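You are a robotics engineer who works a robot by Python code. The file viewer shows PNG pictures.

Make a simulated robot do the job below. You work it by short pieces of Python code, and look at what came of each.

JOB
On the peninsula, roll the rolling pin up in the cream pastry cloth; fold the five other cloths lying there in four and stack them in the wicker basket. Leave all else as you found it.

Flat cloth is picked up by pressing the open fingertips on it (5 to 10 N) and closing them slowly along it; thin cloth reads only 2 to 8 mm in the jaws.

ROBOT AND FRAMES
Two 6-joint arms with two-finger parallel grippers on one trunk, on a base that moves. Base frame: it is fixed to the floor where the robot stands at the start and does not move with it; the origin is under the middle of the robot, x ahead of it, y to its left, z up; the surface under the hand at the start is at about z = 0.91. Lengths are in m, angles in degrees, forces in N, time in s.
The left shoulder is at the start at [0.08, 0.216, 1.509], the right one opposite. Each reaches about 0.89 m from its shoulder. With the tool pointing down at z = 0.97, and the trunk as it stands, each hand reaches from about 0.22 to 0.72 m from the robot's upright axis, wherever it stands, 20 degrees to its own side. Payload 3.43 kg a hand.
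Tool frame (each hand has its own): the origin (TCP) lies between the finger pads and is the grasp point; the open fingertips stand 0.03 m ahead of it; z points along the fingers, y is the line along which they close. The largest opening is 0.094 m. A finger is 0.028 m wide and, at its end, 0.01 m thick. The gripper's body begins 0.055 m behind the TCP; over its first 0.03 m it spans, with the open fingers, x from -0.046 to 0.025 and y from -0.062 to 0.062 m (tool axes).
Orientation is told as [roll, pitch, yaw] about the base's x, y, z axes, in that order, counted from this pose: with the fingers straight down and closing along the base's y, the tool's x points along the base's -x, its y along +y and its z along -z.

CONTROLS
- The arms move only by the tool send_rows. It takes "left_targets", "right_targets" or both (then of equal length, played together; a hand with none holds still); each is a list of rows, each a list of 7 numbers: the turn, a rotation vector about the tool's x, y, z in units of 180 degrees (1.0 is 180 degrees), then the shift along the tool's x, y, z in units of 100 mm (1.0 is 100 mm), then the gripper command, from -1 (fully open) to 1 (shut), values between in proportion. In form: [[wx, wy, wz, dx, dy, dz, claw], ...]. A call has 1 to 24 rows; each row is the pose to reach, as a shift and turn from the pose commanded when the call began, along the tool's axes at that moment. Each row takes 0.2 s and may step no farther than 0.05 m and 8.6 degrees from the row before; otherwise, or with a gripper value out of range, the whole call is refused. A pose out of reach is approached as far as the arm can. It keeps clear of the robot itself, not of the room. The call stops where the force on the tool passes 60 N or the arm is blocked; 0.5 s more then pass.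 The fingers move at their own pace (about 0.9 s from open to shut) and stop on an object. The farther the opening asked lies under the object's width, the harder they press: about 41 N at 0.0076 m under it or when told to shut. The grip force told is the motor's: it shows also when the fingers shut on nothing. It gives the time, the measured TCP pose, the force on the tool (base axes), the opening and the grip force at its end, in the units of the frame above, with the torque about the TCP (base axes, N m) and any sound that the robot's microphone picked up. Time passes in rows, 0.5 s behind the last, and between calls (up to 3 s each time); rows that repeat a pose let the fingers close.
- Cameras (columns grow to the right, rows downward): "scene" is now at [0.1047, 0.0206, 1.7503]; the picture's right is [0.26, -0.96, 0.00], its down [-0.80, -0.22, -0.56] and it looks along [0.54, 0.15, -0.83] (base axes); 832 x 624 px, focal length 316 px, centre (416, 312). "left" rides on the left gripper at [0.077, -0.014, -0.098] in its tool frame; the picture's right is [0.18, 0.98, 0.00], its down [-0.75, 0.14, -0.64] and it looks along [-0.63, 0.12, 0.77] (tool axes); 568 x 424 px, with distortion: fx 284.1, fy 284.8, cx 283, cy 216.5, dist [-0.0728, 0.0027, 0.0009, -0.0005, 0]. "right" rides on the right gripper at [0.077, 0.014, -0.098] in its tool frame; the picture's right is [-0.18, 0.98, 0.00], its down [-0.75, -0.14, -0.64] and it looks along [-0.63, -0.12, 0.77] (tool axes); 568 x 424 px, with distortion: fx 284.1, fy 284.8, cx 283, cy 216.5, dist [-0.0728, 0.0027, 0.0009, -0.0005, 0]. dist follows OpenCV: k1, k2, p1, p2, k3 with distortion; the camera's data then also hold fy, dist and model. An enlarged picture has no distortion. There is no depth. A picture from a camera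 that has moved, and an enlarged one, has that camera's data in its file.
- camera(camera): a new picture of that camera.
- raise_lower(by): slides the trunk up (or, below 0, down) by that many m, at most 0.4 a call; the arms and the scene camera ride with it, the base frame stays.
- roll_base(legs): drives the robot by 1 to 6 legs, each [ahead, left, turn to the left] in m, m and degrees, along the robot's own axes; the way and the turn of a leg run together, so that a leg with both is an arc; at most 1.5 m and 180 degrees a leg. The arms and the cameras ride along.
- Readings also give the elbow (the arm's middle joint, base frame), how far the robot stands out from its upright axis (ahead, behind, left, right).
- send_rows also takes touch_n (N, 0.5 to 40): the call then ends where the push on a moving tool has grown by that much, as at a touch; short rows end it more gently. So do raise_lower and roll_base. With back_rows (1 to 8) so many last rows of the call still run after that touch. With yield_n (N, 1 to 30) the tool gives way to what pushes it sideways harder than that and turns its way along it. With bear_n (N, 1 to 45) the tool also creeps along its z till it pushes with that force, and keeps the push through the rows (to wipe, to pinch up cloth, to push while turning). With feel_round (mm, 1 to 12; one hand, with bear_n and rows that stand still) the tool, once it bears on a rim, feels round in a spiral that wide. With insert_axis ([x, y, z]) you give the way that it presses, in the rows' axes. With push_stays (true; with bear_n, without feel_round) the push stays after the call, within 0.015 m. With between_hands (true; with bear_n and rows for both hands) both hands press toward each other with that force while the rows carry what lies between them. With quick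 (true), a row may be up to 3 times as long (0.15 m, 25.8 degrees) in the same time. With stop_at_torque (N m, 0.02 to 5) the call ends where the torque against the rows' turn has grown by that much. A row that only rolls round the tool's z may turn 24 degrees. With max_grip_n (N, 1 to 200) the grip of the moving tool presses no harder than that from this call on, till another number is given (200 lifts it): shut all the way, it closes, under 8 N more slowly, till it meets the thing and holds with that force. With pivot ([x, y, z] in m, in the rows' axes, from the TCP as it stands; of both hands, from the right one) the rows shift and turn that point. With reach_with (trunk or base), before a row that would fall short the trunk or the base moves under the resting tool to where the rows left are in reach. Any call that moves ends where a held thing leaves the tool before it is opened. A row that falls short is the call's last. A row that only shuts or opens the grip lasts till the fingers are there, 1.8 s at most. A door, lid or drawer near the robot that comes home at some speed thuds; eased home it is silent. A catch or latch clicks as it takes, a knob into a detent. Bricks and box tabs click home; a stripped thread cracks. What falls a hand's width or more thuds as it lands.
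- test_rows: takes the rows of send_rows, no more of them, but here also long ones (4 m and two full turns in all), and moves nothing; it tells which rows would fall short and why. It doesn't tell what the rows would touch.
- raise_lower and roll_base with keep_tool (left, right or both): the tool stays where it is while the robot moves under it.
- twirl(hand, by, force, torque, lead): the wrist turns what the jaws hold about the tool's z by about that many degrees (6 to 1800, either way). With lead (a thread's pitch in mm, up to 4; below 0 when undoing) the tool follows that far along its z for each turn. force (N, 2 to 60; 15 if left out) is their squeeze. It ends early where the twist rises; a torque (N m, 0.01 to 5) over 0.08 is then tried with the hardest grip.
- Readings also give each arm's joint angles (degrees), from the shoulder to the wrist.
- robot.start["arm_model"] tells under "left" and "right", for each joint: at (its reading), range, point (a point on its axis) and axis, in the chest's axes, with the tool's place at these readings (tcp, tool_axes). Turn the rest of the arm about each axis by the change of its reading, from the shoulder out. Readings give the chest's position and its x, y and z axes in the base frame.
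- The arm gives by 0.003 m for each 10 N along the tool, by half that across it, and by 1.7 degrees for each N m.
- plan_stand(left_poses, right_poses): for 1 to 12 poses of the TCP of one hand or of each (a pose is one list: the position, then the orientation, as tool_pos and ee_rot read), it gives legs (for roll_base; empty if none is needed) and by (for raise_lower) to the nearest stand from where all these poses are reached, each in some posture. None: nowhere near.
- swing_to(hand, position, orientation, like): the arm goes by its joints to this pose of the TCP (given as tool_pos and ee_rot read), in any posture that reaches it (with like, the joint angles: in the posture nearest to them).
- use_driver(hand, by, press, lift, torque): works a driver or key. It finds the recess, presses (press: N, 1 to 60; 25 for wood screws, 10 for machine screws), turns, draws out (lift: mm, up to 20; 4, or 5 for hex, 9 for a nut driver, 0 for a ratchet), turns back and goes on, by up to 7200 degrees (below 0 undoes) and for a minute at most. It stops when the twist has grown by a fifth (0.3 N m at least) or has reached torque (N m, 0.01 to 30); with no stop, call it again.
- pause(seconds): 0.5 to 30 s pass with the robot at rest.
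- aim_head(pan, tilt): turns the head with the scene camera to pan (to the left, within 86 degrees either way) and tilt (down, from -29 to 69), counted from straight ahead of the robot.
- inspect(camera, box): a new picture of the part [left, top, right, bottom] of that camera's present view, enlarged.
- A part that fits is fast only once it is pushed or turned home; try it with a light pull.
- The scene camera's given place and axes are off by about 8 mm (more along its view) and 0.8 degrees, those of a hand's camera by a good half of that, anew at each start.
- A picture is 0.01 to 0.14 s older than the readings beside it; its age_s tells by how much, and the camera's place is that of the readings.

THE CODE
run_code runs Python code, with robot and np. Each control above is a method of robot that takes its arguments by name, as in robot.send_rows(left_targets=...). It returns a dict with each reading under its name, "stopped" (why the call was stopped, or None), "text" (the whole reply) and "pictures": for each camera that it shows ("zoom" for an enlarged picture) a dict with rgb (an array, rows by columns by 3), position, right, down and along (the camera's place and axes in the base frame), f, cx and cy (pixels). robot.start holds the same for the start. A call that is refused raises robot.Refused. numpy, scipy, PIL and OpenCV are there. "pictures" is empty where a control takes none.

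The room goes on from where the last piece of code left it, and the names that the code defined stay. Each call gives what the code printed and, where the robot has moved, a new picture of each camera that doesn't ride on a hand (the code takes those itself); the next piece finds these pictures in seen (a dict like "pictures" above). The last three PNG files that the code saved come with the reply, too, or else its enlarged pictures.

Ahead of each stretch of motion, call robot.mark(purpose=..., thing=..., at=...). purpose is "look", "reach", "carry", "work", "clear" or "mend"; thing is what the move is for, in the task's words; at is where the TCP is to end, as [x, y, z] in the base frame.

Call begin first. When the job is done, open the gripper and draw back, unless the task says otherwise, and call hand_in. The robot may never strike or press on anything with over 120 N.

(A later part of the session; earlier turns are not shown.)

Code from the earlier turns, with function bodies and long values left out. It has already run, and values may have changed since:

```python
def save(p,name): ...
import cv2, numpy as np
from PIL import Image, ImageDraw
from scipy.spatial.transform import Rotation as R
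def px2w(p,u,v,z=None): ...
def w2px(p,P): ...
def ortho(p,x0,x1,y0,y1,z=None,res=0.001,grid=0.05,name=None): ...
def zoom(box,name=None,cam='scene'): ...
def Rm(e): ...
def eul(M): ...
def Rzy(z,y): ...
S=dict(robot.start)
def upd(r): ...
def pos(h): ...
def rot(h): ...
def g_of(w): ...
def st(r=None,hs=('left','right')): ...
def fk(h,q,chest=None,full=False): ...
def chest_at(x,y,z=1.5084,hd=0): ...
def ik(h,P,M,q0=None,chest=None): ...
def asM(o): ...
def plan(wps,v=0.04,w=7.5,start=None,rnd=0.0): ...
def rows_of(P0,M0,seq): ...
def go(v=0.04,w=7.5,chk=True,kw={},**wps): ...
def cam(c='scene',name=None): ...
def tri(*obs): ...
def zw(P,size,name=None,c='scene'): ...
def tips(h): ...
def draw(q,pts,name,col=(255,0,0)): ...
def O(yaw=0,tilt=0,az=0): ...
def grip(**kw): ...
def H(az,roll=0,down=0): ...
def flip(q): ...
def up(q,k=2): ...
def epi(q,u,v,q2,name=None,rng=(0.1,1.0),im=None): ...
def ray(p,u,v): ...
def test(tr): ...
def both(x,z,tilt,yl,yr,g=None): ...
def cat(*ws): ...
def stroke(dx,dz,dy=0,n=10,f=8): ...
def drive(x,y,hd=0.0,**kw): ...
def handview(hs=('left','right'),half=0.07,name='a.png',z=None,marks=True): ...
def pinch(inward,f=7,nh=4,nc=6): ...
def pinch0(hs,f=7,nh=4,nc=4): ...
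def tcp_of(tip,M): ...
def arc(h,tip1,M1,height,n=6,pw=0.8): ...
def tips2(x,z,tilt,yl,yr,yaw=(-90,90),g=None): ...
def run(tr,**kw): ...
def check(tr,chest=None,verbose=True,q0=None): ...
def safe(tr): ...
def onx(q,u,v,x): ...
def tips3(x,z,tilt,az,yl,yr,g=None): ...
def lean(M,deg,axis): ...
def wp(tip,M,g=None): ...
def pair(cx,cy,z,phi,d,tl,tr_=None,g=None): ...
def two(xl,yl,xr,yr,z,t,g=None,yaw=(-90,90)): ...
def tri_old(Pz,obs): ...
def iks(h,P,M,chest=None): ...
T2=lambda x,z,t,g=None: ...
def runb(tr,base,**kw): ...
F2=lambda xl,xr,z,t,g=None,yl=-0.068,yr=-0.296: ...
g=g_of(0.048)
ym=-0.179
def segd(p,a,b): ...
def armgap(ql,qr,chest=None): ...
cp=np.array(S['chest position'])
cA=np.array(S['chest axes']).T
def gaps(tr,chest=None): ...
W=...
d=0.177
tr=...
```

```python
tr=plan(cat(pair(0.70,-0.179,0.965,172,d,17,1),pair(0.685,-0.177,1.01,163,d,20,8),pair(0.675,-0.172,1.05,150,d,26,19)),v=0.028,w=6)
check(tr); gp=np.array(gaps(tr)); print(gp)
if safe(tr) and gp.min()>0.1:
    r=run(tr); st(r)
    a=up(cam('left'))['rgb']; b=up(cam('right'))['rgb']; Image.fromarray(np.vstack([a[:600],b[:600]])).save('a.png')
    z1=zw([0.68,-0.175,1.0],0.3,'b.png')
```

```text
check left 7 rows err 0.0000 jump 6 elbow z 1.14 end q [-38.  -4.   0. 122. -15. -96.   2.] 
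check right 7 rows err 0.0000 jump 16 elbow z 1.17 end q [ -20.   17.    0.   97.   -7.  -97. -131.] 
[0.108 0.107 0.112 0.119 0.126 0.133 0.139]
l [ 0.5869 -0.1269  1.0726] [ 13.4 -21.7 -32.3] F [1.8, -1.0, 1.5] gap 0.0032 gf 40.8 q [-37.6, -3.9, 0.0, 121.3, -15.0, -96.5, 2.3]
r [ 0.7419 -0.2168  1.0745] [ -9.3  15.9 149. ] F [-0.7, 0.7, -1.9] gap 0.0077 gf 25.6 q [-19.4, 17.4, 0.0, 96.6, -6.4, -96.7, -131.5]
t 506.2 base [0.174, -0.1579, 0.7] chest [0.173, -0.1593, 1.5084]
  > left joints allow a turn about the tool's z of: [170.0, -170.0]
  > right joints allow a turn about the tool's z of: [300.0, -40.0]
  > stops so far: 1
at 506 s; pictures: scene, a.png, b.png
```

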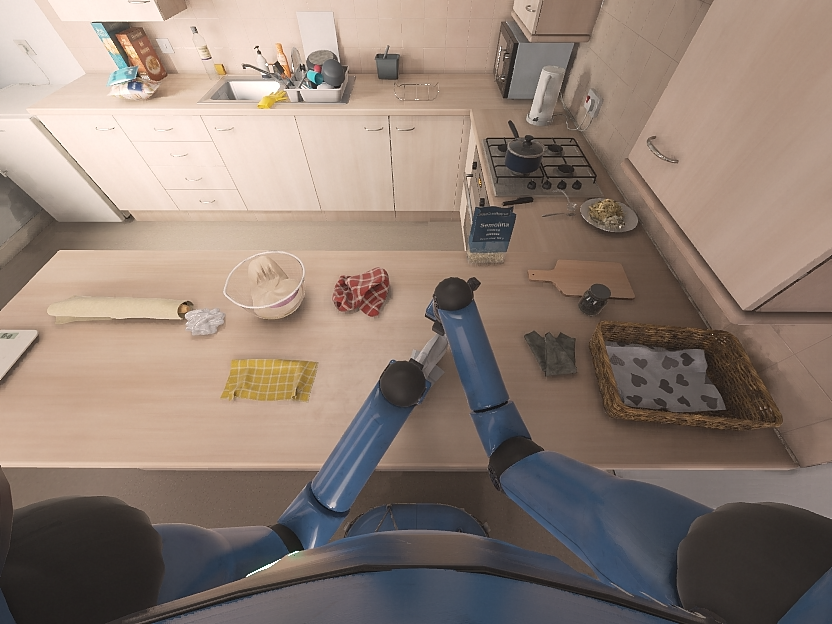

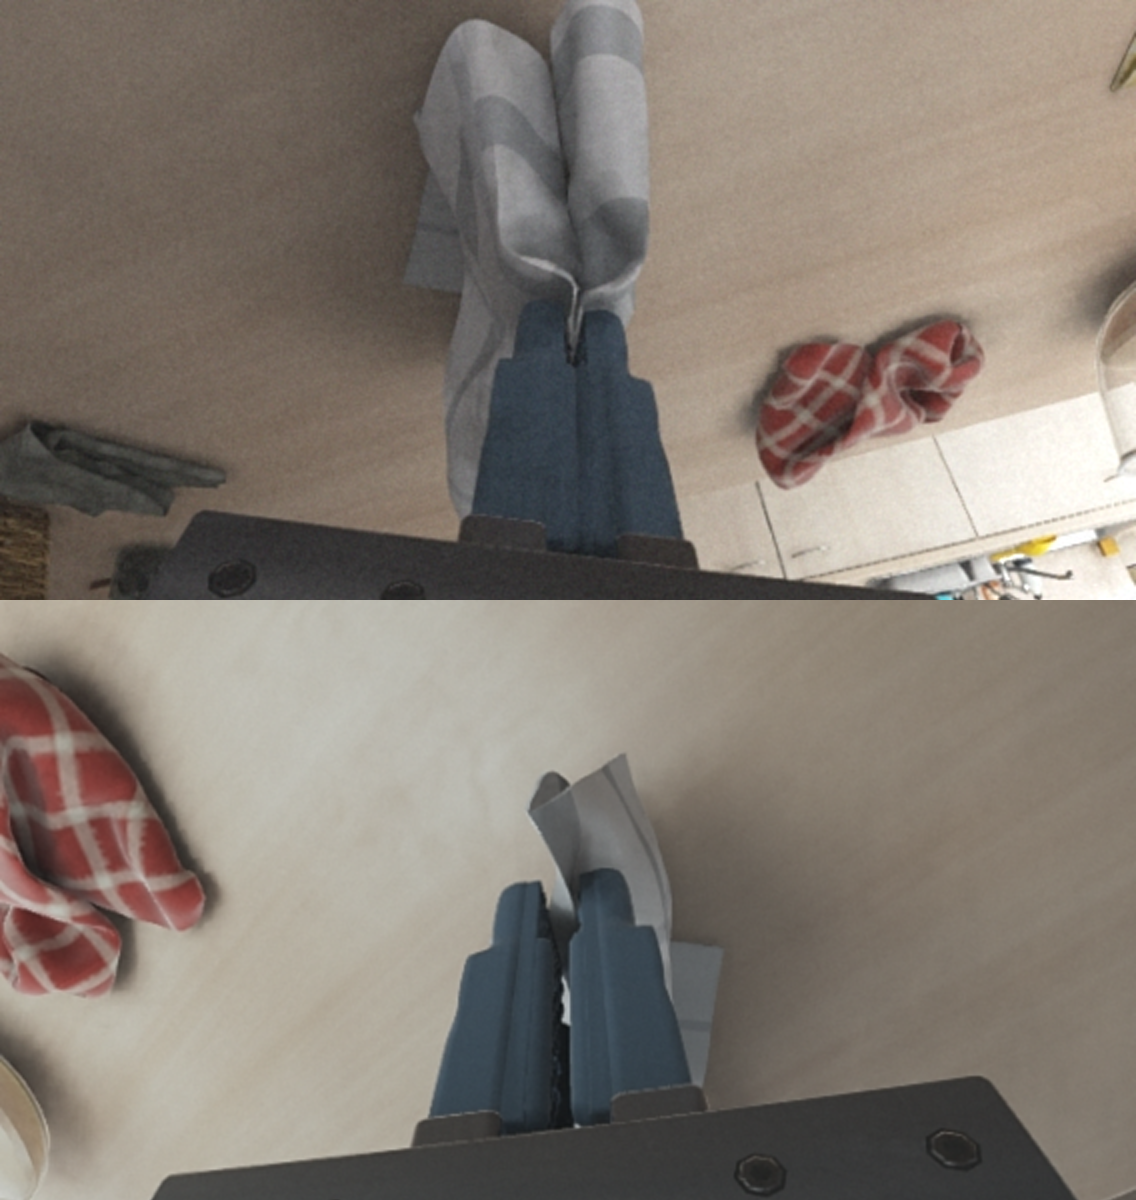

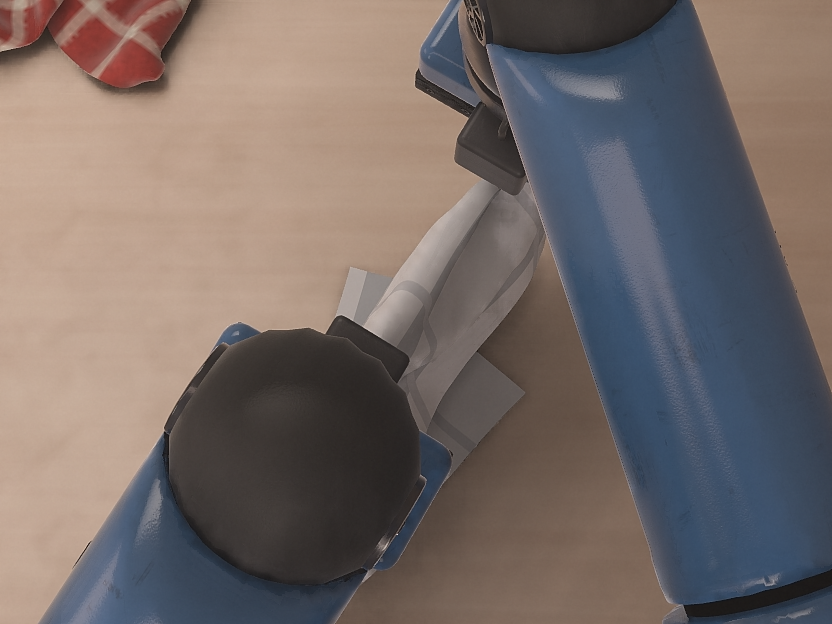

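```python
print(px2w(z1,350,267),px2w(z1,525,393))
def pair3(L,az,beta,d,fw=0,g=(None,None)):
    a=np.radians(az); b=np.radians(beta); e=np.array([np.cos(a),np.sin(a),0])
    u=-np.cos(b)*e-np.sin(b)*np.array([0,0,1.0])
    Ml,Mr=O(-180+az,beta,az),O(az,beta,az)
    if fw:
        Rf=R.from_rotvec(u*np.radians(fw)).as_matrix(); Ml,Mr=Rf@Ml,Rf@Mr
    return dict(left=wp(L,Ml,g[0]),right=wp(np.array(L)+u*d,Mr,g[1]))
print(pair3([0.65,-0.08,1.15],90,0,d,fw=40)['left'][1][:,2])
for L,az in [([0.74,-0.12,1.32],20),([0.76,-0.14,1.32],5),([0.74,-0.20,1.32],0),([0.72,-0.05,1.32],35)]:
    tr=plan(cat(pair3([0.63,-0.09,1.12],120,-10,d,fw=35),pair3([0.68,-0.08,1.20],85,8,d,fw=45),pair3([0.73,-0.10,1.27],50,40,d,fw=30),pair3(L,az,75,d)),v=0.035,w=7)
    print(L,az); check(tr); print(np.array(gaps(tr)))
```

```text
[ 0.7557 -0.139   0.91  ] [ 0.6822 -0.2326  0.91  ]
[ 0.6428 -0.     -0.766 ]
[0.74, -0.12, 1.32] 20
check left 24 rows err 0.0000 jump 8 elbow z 1.14 end q [ -44.   16.    0.  122.  -60.  -84. -143.] 
check right 24 rows err 0.0000 jump 8 elbow z 1.14 end q [-34. -11.   0. 120. -25. -36.  25.] 
[0.146 0.152 0.158 0.164 0.169 0.169 0.168 0.167 0.168 0.171 0.177 0.171
 0.166 0.162 0.159 0.154 0.149 0.144 0.136 0.128 0.123 0.12  0.12  0.123]
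[0.76, -0.14, 1.32] 5
check left 24 rows err 0.0000 jump 8 elbow z 1.14 end q [ -38.   14.    0.  125.  -43.  -74. -153.] 
check right 24 rows err 0.0000 jump 13 elbow z 1.14 end q [-41.  -6.   0. 114. -50. -50.  49.] 
[0.146 0.152 0.158 0.164 0.169 0.169 0.168 0.167 0.168 0.171 0.177 0.171
 0.166 0.162 0.159 0.154 0.149 0.144 0.133 0.123 0.115 0.11  0.108 0.108]
[0.74, -0.2, 1.32] 0
check left 25 rows err 0.0000 jump 8 elbow z 1.14 end q [ -45.   15.    0.  123.  -44.  -74. -151.] 
check right 25 rows err 0.0000 jump 11 elbow z 1.14 end q [-38. -12.   0. 120. -52. -51.  51.] 
[0.146 0.152 0.158 0.164 0.169 0.169 0.168 0.167 0.168 0.171 0.177 0.171
 0.166 0.162 0.159 0.154 0.149 0.144 0.136 0.128 0.121 0.115 0.112 0.111
 0.111]
[0.72, -0.05, 1.32] 35
check left 24 rows err 0.0000 jump 8 elbow z 1.14 end q [ -41.   15.    0.  123.  -69.  -91. -140.] 
check right 24 rows err 0.0000 jump 9 elbow z 1.14 end q [-34.  -9.   0. 117.   0. -33.  -0.] 
[0.146 0.152 0.158 0.164 0.169 0.169 0.168 0.167 0.168 0.171 0.177 0.171
 0.166 0.162 0.159 0.154 0.149 0.144 0.136 0.129 0.125 0.123 0.124 0.128]
at 506 s; pictures: none, as the robot has not moved
```

```python
robot.mark(purpose='mend',thing='striped towel',at=[0.65,-0.25,1.2])
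tr=plan(cat(pair3([0.63,-0.09,1.12],120,-10,d,fw=35),pair3([0.68,-0.08,1.21],85,8,d,fw=42)),v=0.03,w=6.5)
if safe(tr):
    r=run(tr); st(r)
    a=up(cam('left'))['rgb']; b=up(cam('right'))['rgb']; Image.fromarray(np.vstack([a[:600],b[:600]])).save('a.png')
    z1=zw([0.68,-0.16,1.1],0.32,'b.png')
```

```text
l [ 0.6596 -0.082   1.2325] [ 42.3   8.  -95. ] F [2.2, -0.7, 0.3] gap 0.0032 gf 41.0 q [-29.8, 7.8, 0.0, 134.5, -22.1, -103.2, -82.1]
r [ 0.6439 -0.2551  1.2067] [-42.2  -8.1  84.9] F [1.8, -2.8, -1.8] gap 0.0025 gf 4.9 q [-22.8, -0.9, 0.0, 139.0, -13.6, -96.9, -64.7]
t 509.4 base [0.174, -0.1579, 0.7] chest [0.1733, -0.1593, 1.5084]
  > left joints allow a turn about the tool's z of: [90.0, -250.0]
  > right joints allow a turn about the tool's z of: [230.0, -100.0]
  > stops so far: 1
at 510 s; pictures: scene, a.png, b.png
```

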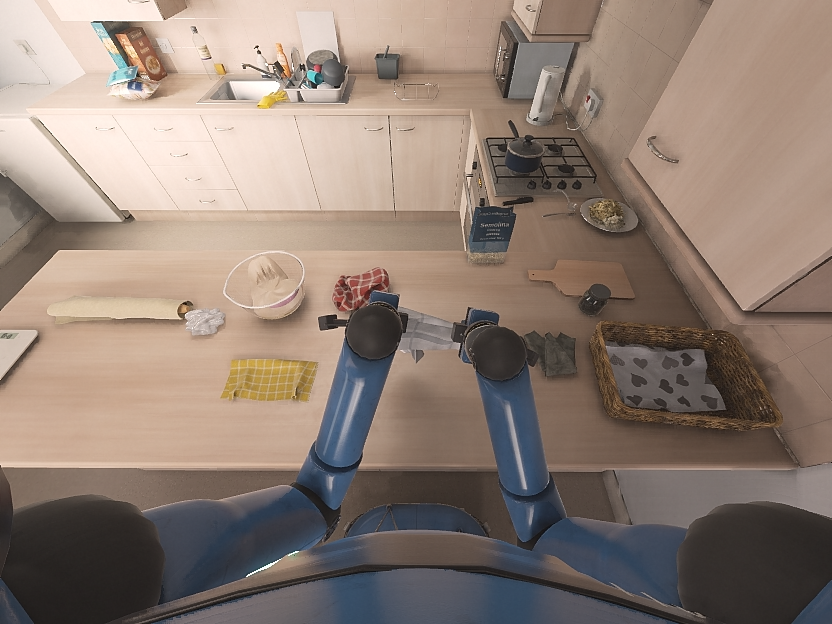

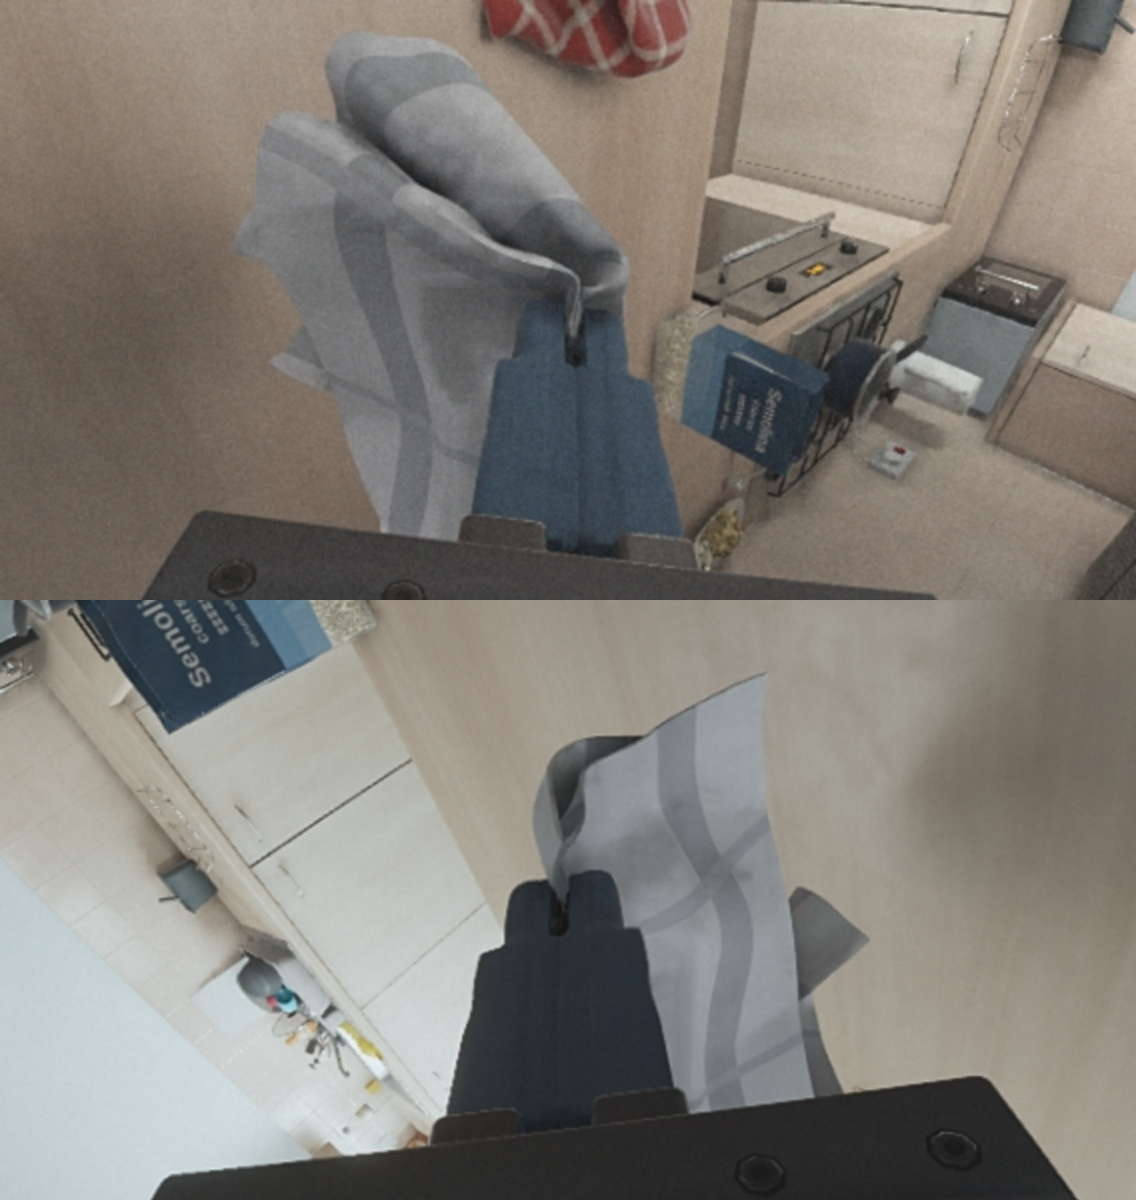

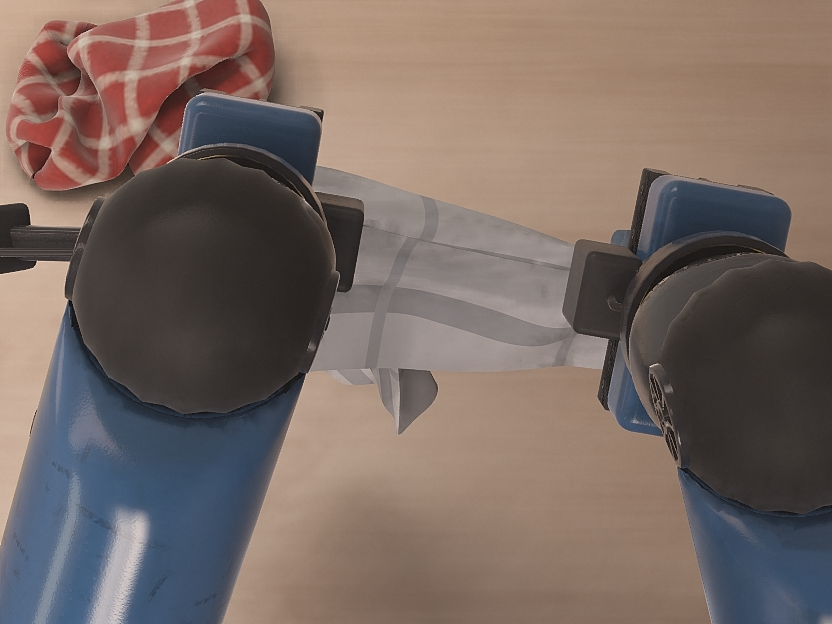

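```python
d2=0.168
tr=plan(cat(pair3([0.73,-0.10,1.27],50,40,d2,fw=28),pair3([0.74,-0.12,1.32],20,75,d2)),v=0.03,w=6.5)
gp=np.array(gaps(tr)); print(gp)
if safe(tr) and gp.min()>0.105:
    r=run(tr); st(r)
    a=up(cam('left'))['rgb']; b=flip(up(cam('right')))['rgb']; Image.fromarray(a).save('a.png'); Image.fromarray(b).save('c.png')
    z1=zw([0.74,-0.12,1.18],0.32,'b.png')
```

```text
[0.169 0.163 0.158 0.154 0.148 0.143 0.137 0.129 0.123 0.117 0.114 0.114
 0.116]
l [ 0.7129 -0.1298  1.3274] [   0.2   75.  -159.7] F [1.4, -2.6, 2.1] gap 0.0032 gf 40.6 q [-43.7, 16.1, 0.0, 121.6, -59.8, -83.9, -142.9]
r [ 0.6717 -0.1451  1.1648] [ -0.1 -75.   20.2] F [-0.6, -4.2, -1.6] gap 0.0025 gf 4.8 q [-34.0, -10.9, 0.0, 120.7, -24.1, -37.7, 23.4]
t 513.5 base [0.174, -0.1579, 0.7] chest [0.1735, -0.1593, 1.5084]
  > left joints allow a turn about the tool's z of: [30.0, -310.0]
  > right joints allow a turn about the tool's z of: [150.0, -190.0]
  > stops so far: 1
at 514 s; pictures: scene, a.png, c.png, b.png
```

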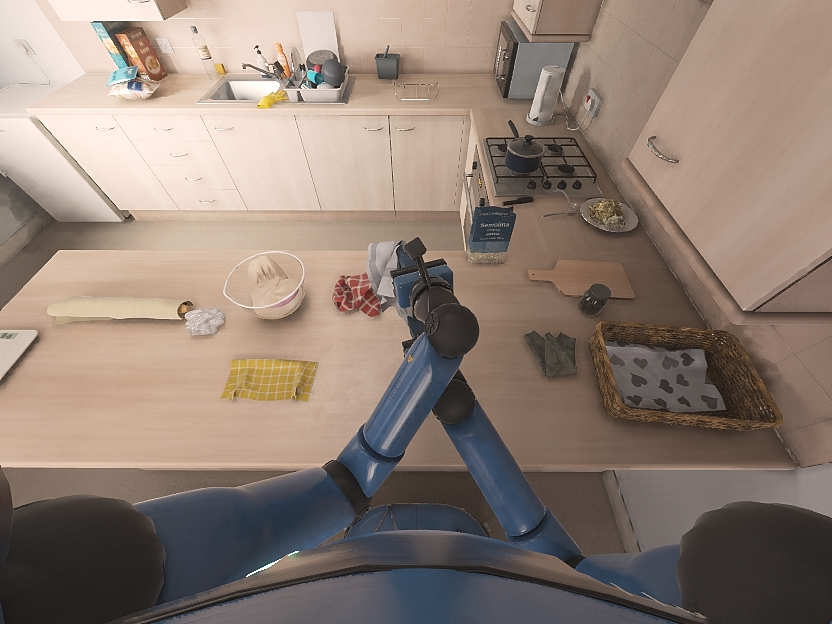

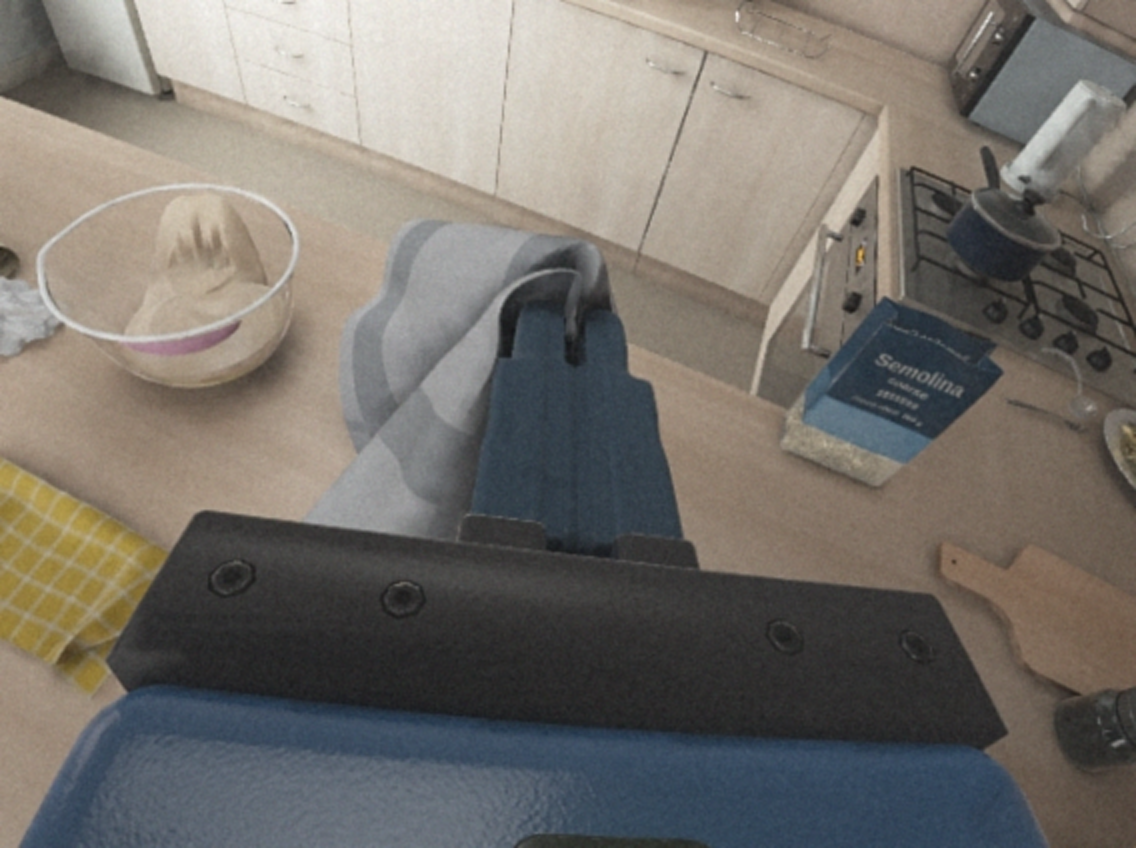

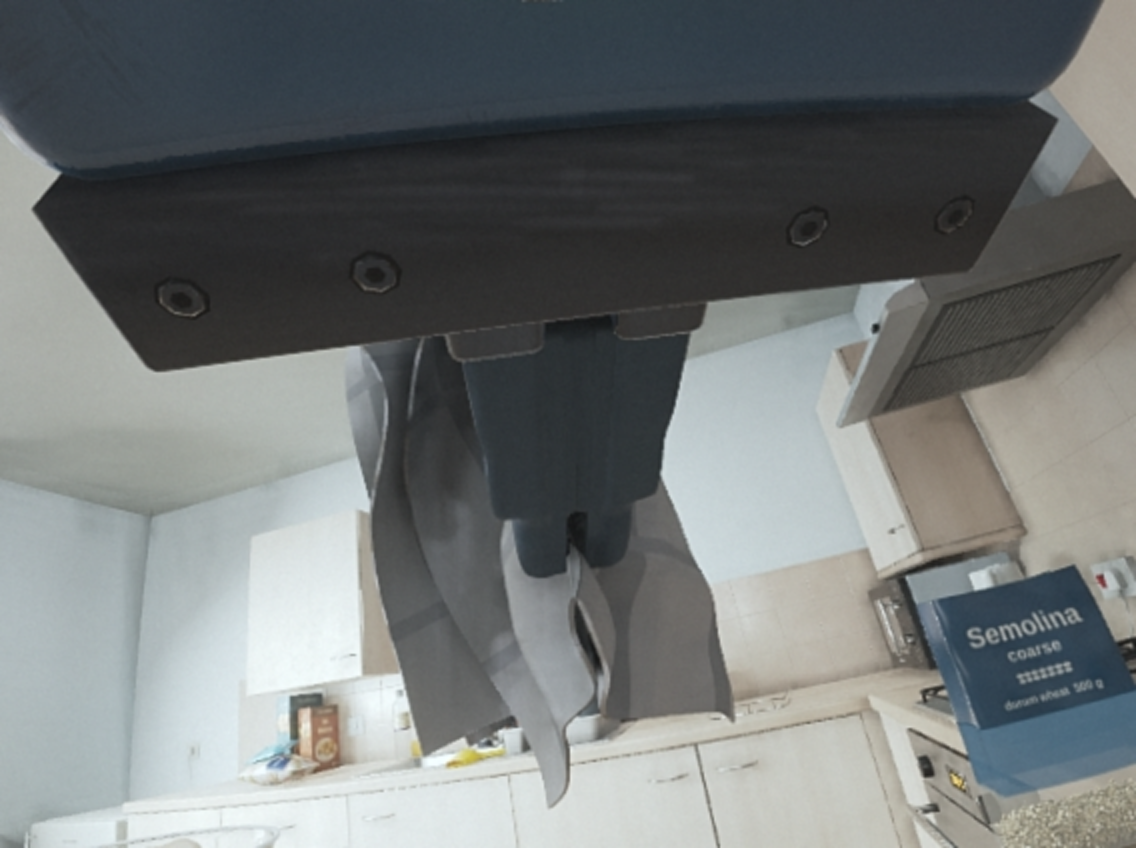

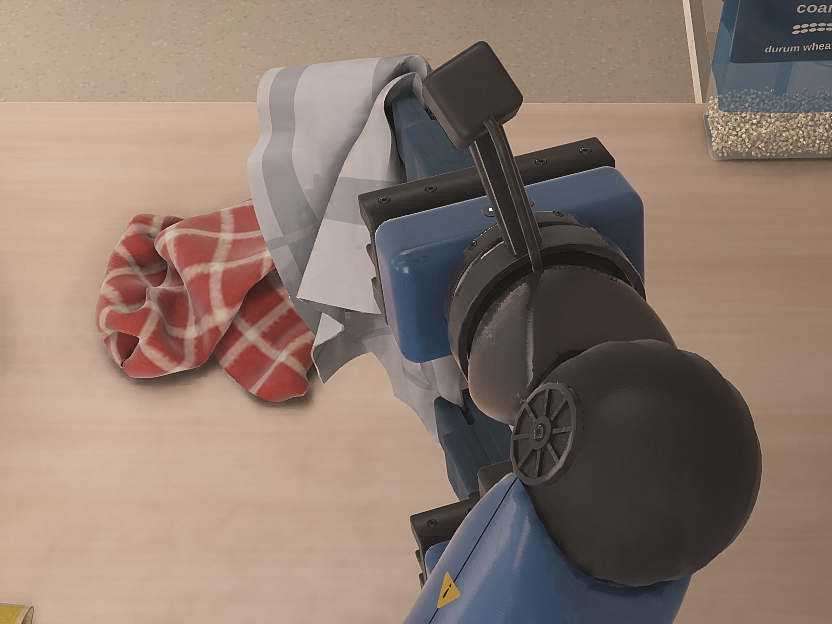

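```python
u,v=567-550/2,423-580/2
z2=up(flip(zoom([u-160,v-120,u+160,v+120],None,'right')),2); save(z2,'a.png')
z1=zoom([355,230,455,340],'b.png')
```

```text
at 514 s; pictures: a.png, b.png
```

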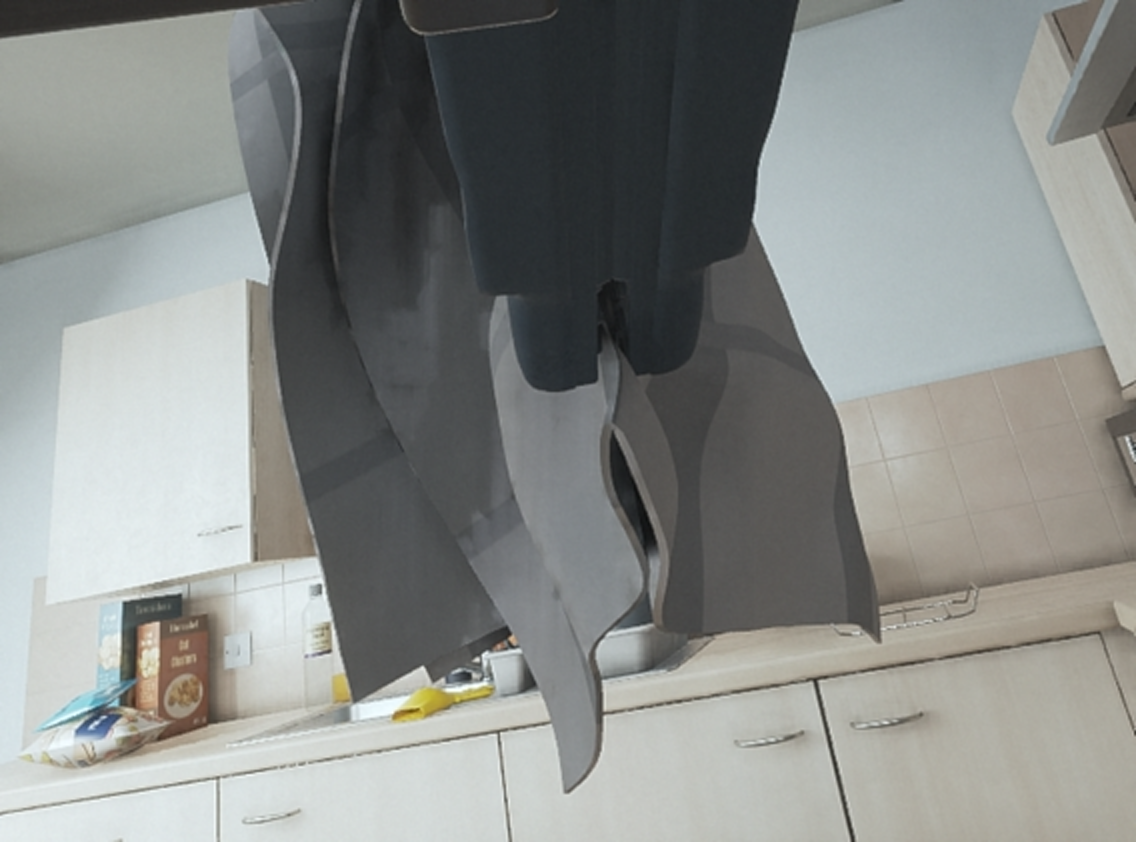

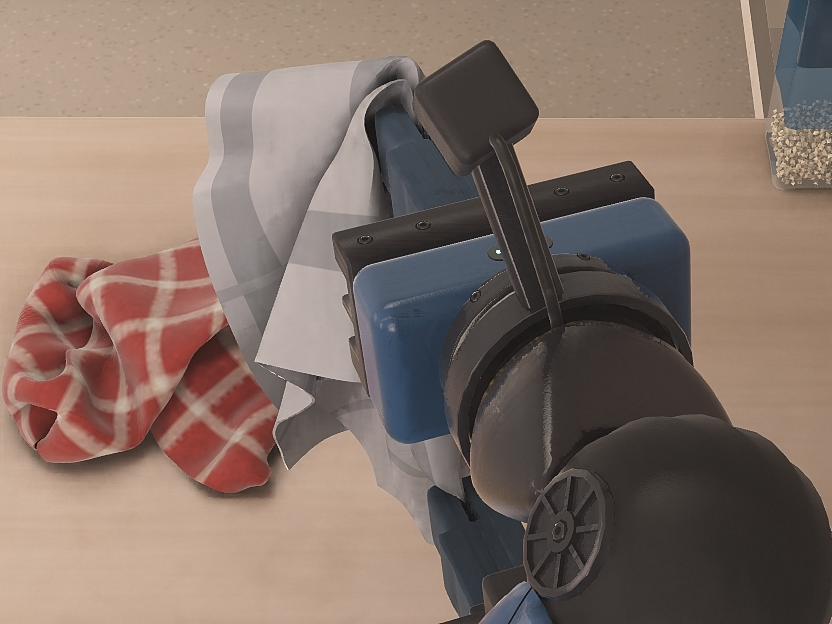

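```python
robot.mark(purpose='mend',thing='striped towel',at=[0.585,-0.345,1.15])
Lp=pos('left'); Rp=pos('right'); f_=rot('right')[:,2]
W=dict(left=[(Lp+[0,0.005,0.02],H(18,-178,14),None),([0.71,-0.11,1.39],H(-10,-150,10),None),([0.695,-0.115,1.44],H(-35,-118,5),None),([0.68,-0.12,1.47],H(-55,-90,0),None)],
       right=[(Rp-f_*0.035+[0,-0.005,0],H(22,0,15),g_of(0.022)),([0.62,-0.23,1.16],H(40,0,12),g_of(0.03)),([0.595,-0.30,1.15],H(54,0,6),g_of(0.03)),([0.585,-0.33,1.15],H(62,0,0),g_of(0.03))])
tr=plan(W,v=[0.012,0.04,0.04,0.04],w=8); check(tr); gp=np.array(gaps(tr)); print(gp)
if safe(tr) and gp.min()>0.105:
    r=run(tr); st(r)
    z1=zw([0.69,-0.14,1.32],0.34,'a.png'); qr=flip(up(cam('right'))); save(qr,'b.png')
```

```text
check left 19 rows err 0.0000 jump 9 elbow z 1.16 end q [  -3.   22.    0.  138.   55.  -78. -107.] 
check right 19 rows err 0.0000 jump 18 elbow z 1.15 end q [ 32. -14.   0. 111.  90. -93. -83.] 
[0.121 0.125 0.131 0.136 0.173 0.209 0.242 0.272 0.3   0.325 0.349 0.372
 0.394 0.416 0.428 0.436 0.441 0.446 0.45 ]
l [ 0.6808 -0.1201  1.47  ] [  89.7    0.1 -145.2] F [4.0, -1.5, -0.1] gap 0.0031 gf 40.7 q [-2.8, 21.9, 0.0, 137.9, 55.1, -78.3, -106.6]
r [ 0.5853 -0.3306  1.1513] [ -0.1 -89.6  62.1] F [-2.2, -2.7, -1.6] gap 0.0286 gf 0.1 q [31.8, -13.8, 0.0, 111.3, 90.0, -92.8, -82.5]
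t 518.3 base [0.174, -0.158, 0.7] chest [0.1739, -0.1594, 1.5084]
  > left joints allow a turn about the tool's z of: [60.0, -270.0]
  > right joints allow a turn about the tool's z of: [250.0, -90.0]
  > stops so far: 1
at 520 s; pictures: scene, a.png, b.png
```

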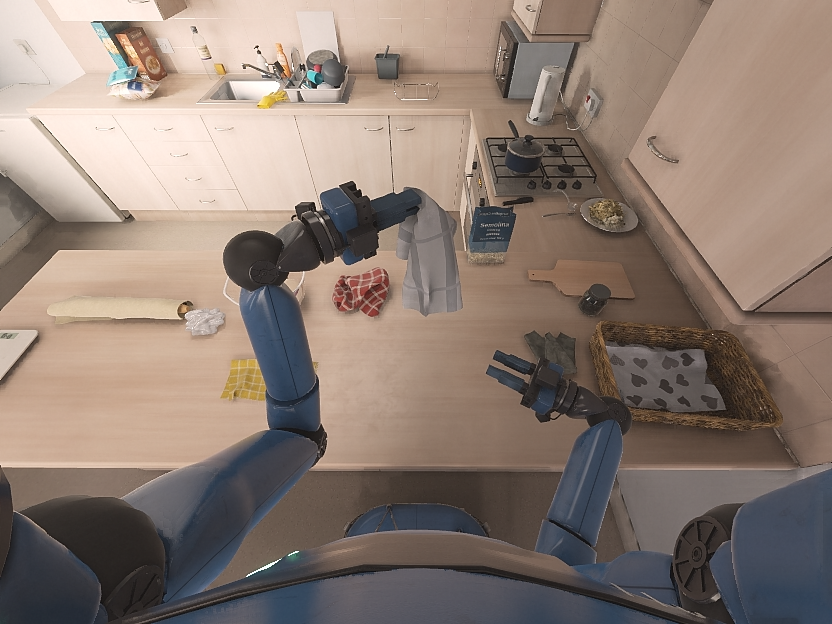

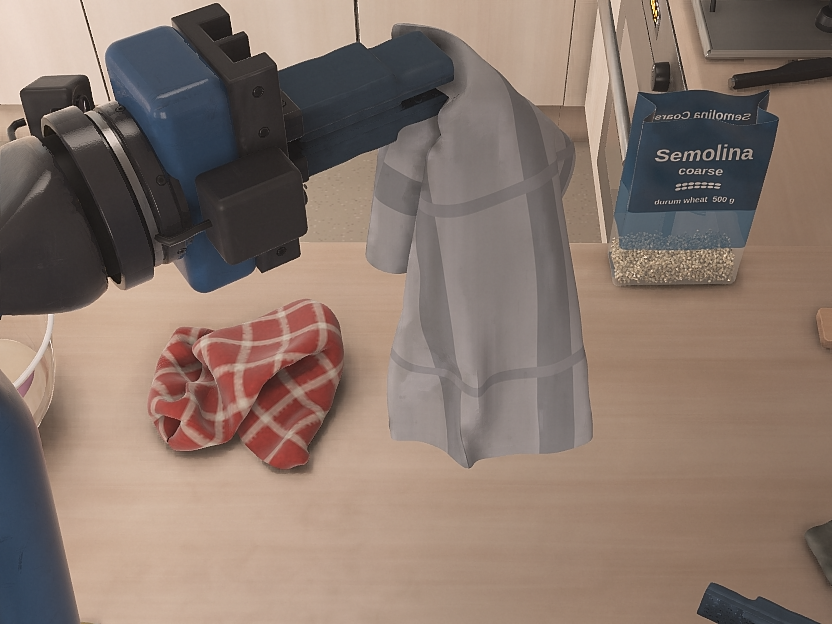

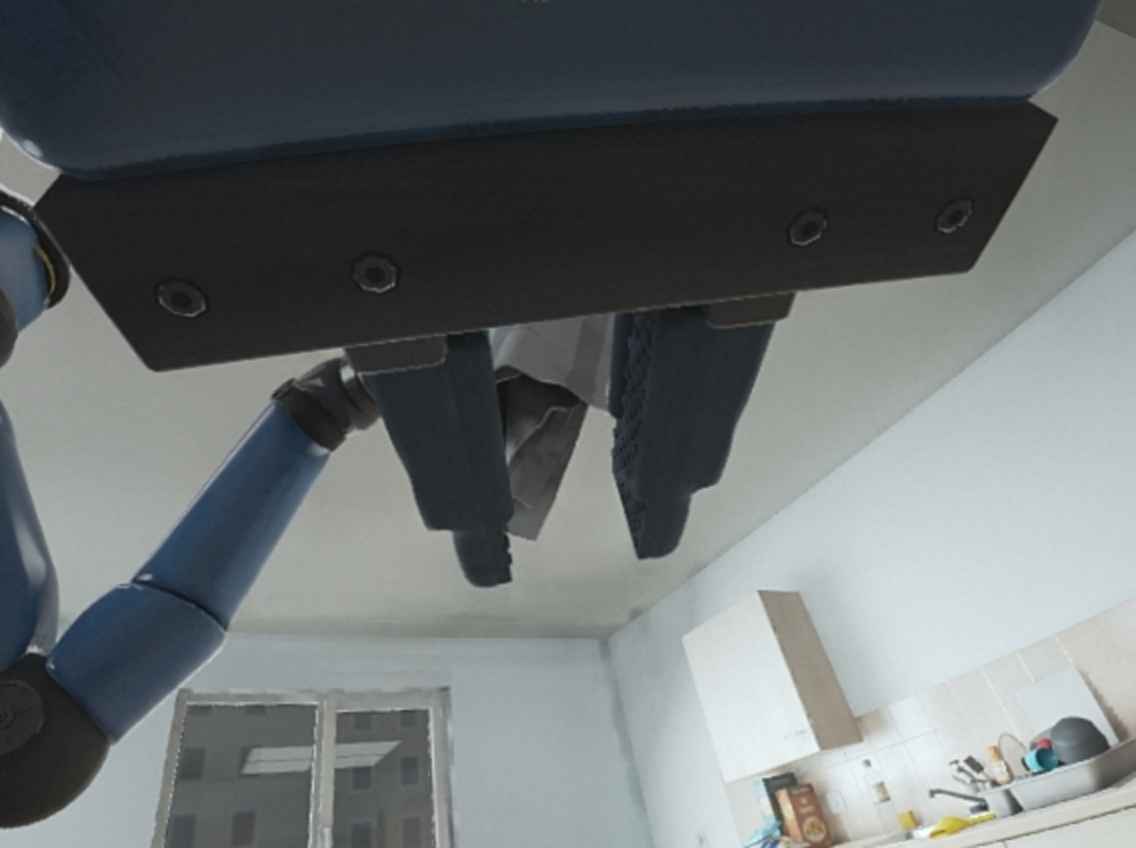

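```python
u,v=567-550/2,423-430/2
z2=up(flip(zoom([u-90,v-67,u+90,v+68],None,'right')),2); save(z2,'a.png')
z1=zoom([390,265,475,329],'b.png')
ql=cam('left'); Image.fromarray(np.rot90(up(ql)['rgb'],-1)).save('c.png')
```

```text
at 520 s; pictures: a.png, b.png, c.png
```

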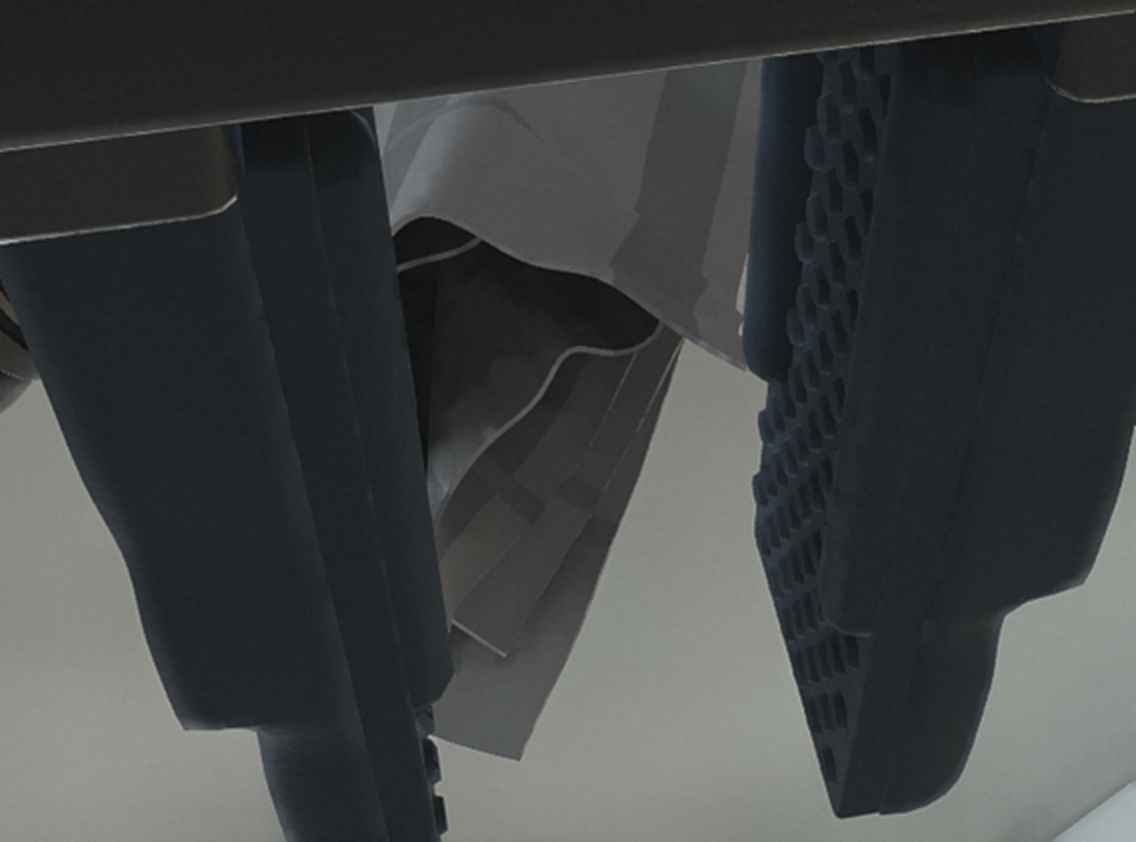

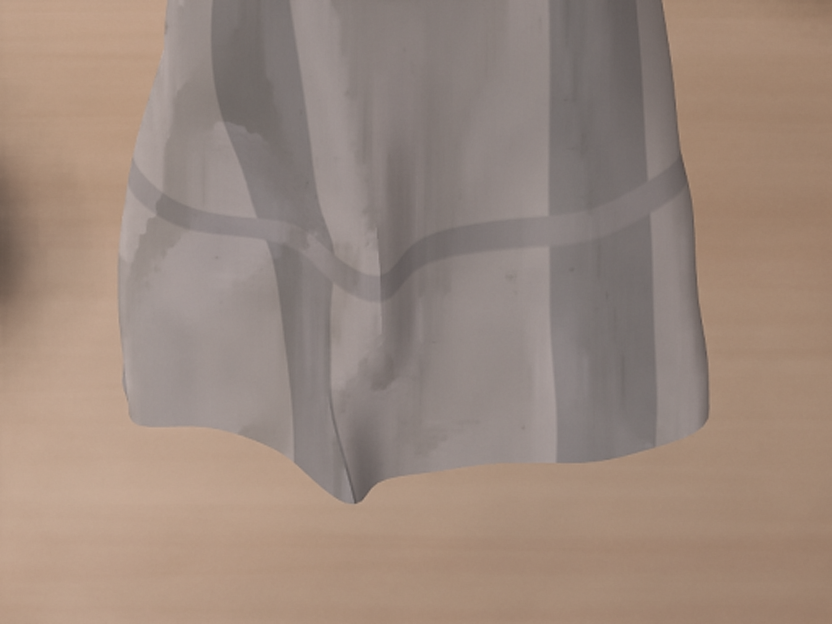

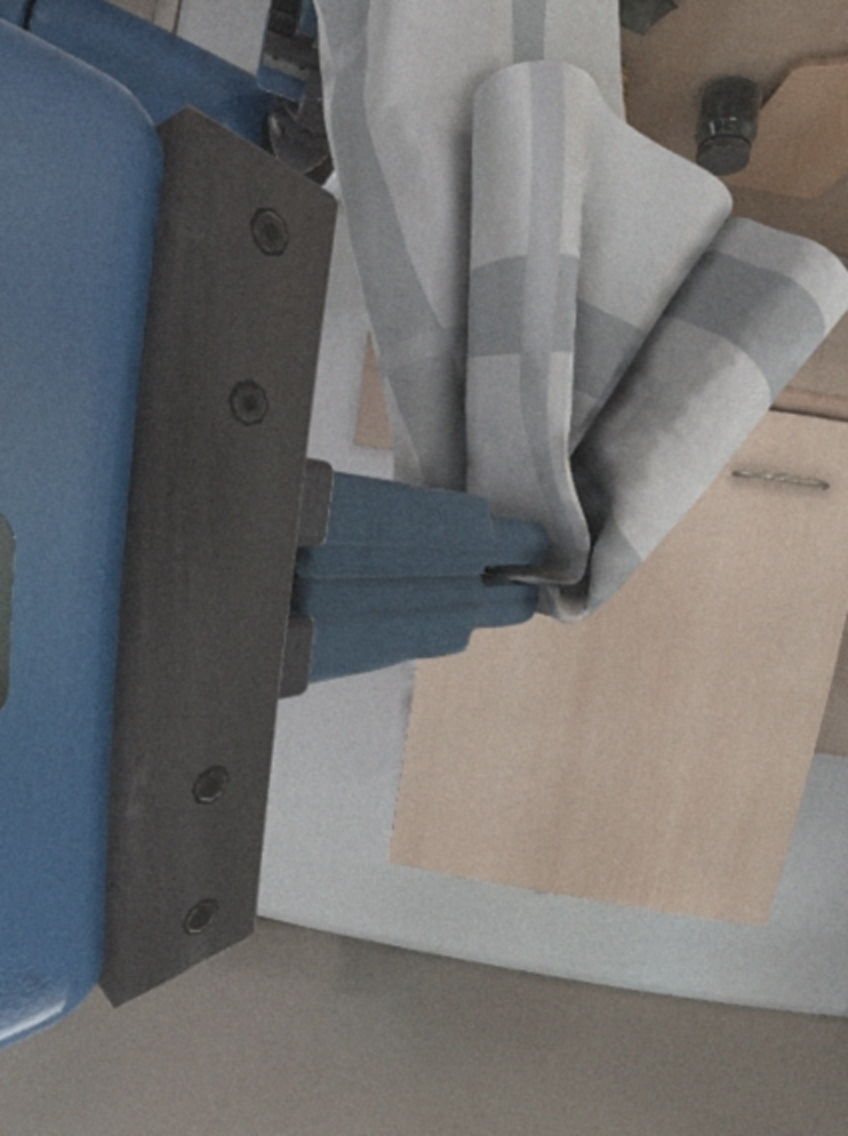

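```python
robot.mark(purpose='mend',thing='striped towel corner',at=[0.64,-0.255,1.15])
tr=plan(dict(right=[([0.64,-0.255,1.15],H(56,0,-35),None)]),v=0.03,w=7); check(tr)
if safe(tr):
    r=run(tr); st(r,['right'])
    qr=flip(up(cam('right'))); save(qr,'b.png')
    uv=w2px(cam('right'),[0.69,-0.165,1.26]); u,v=uv
    z2=up(flip(zoom([u-100,v-75,u+100,v+75],None,'right')),2); save(z2,'a.png')
```

```text
check right 6 rows err 0.0000 jump 9 elbow z 1.14 end q [   5.   -7.    0.   84.  133.  -75. -119.] 
r [ 0.6405 -0.2547  1.1492] [-179.5  -54.7 -124.6] F [-2.8, -4.9, -2.0] gap 0.0286 gf 0.1 q [5.0, -7.2, 0.0, 83.1, 133.1, -75.2, -120.1]
t 521.4 base [0.1741, -0.1579, 0.7] chest [0.1739, -0.1591, 1.5084]
  > right joints allow a turn about the tool's z of: [290.0, -50.0]
  > stops so far: 1
at 521 s; pictures: scene, b.png, a.png
```

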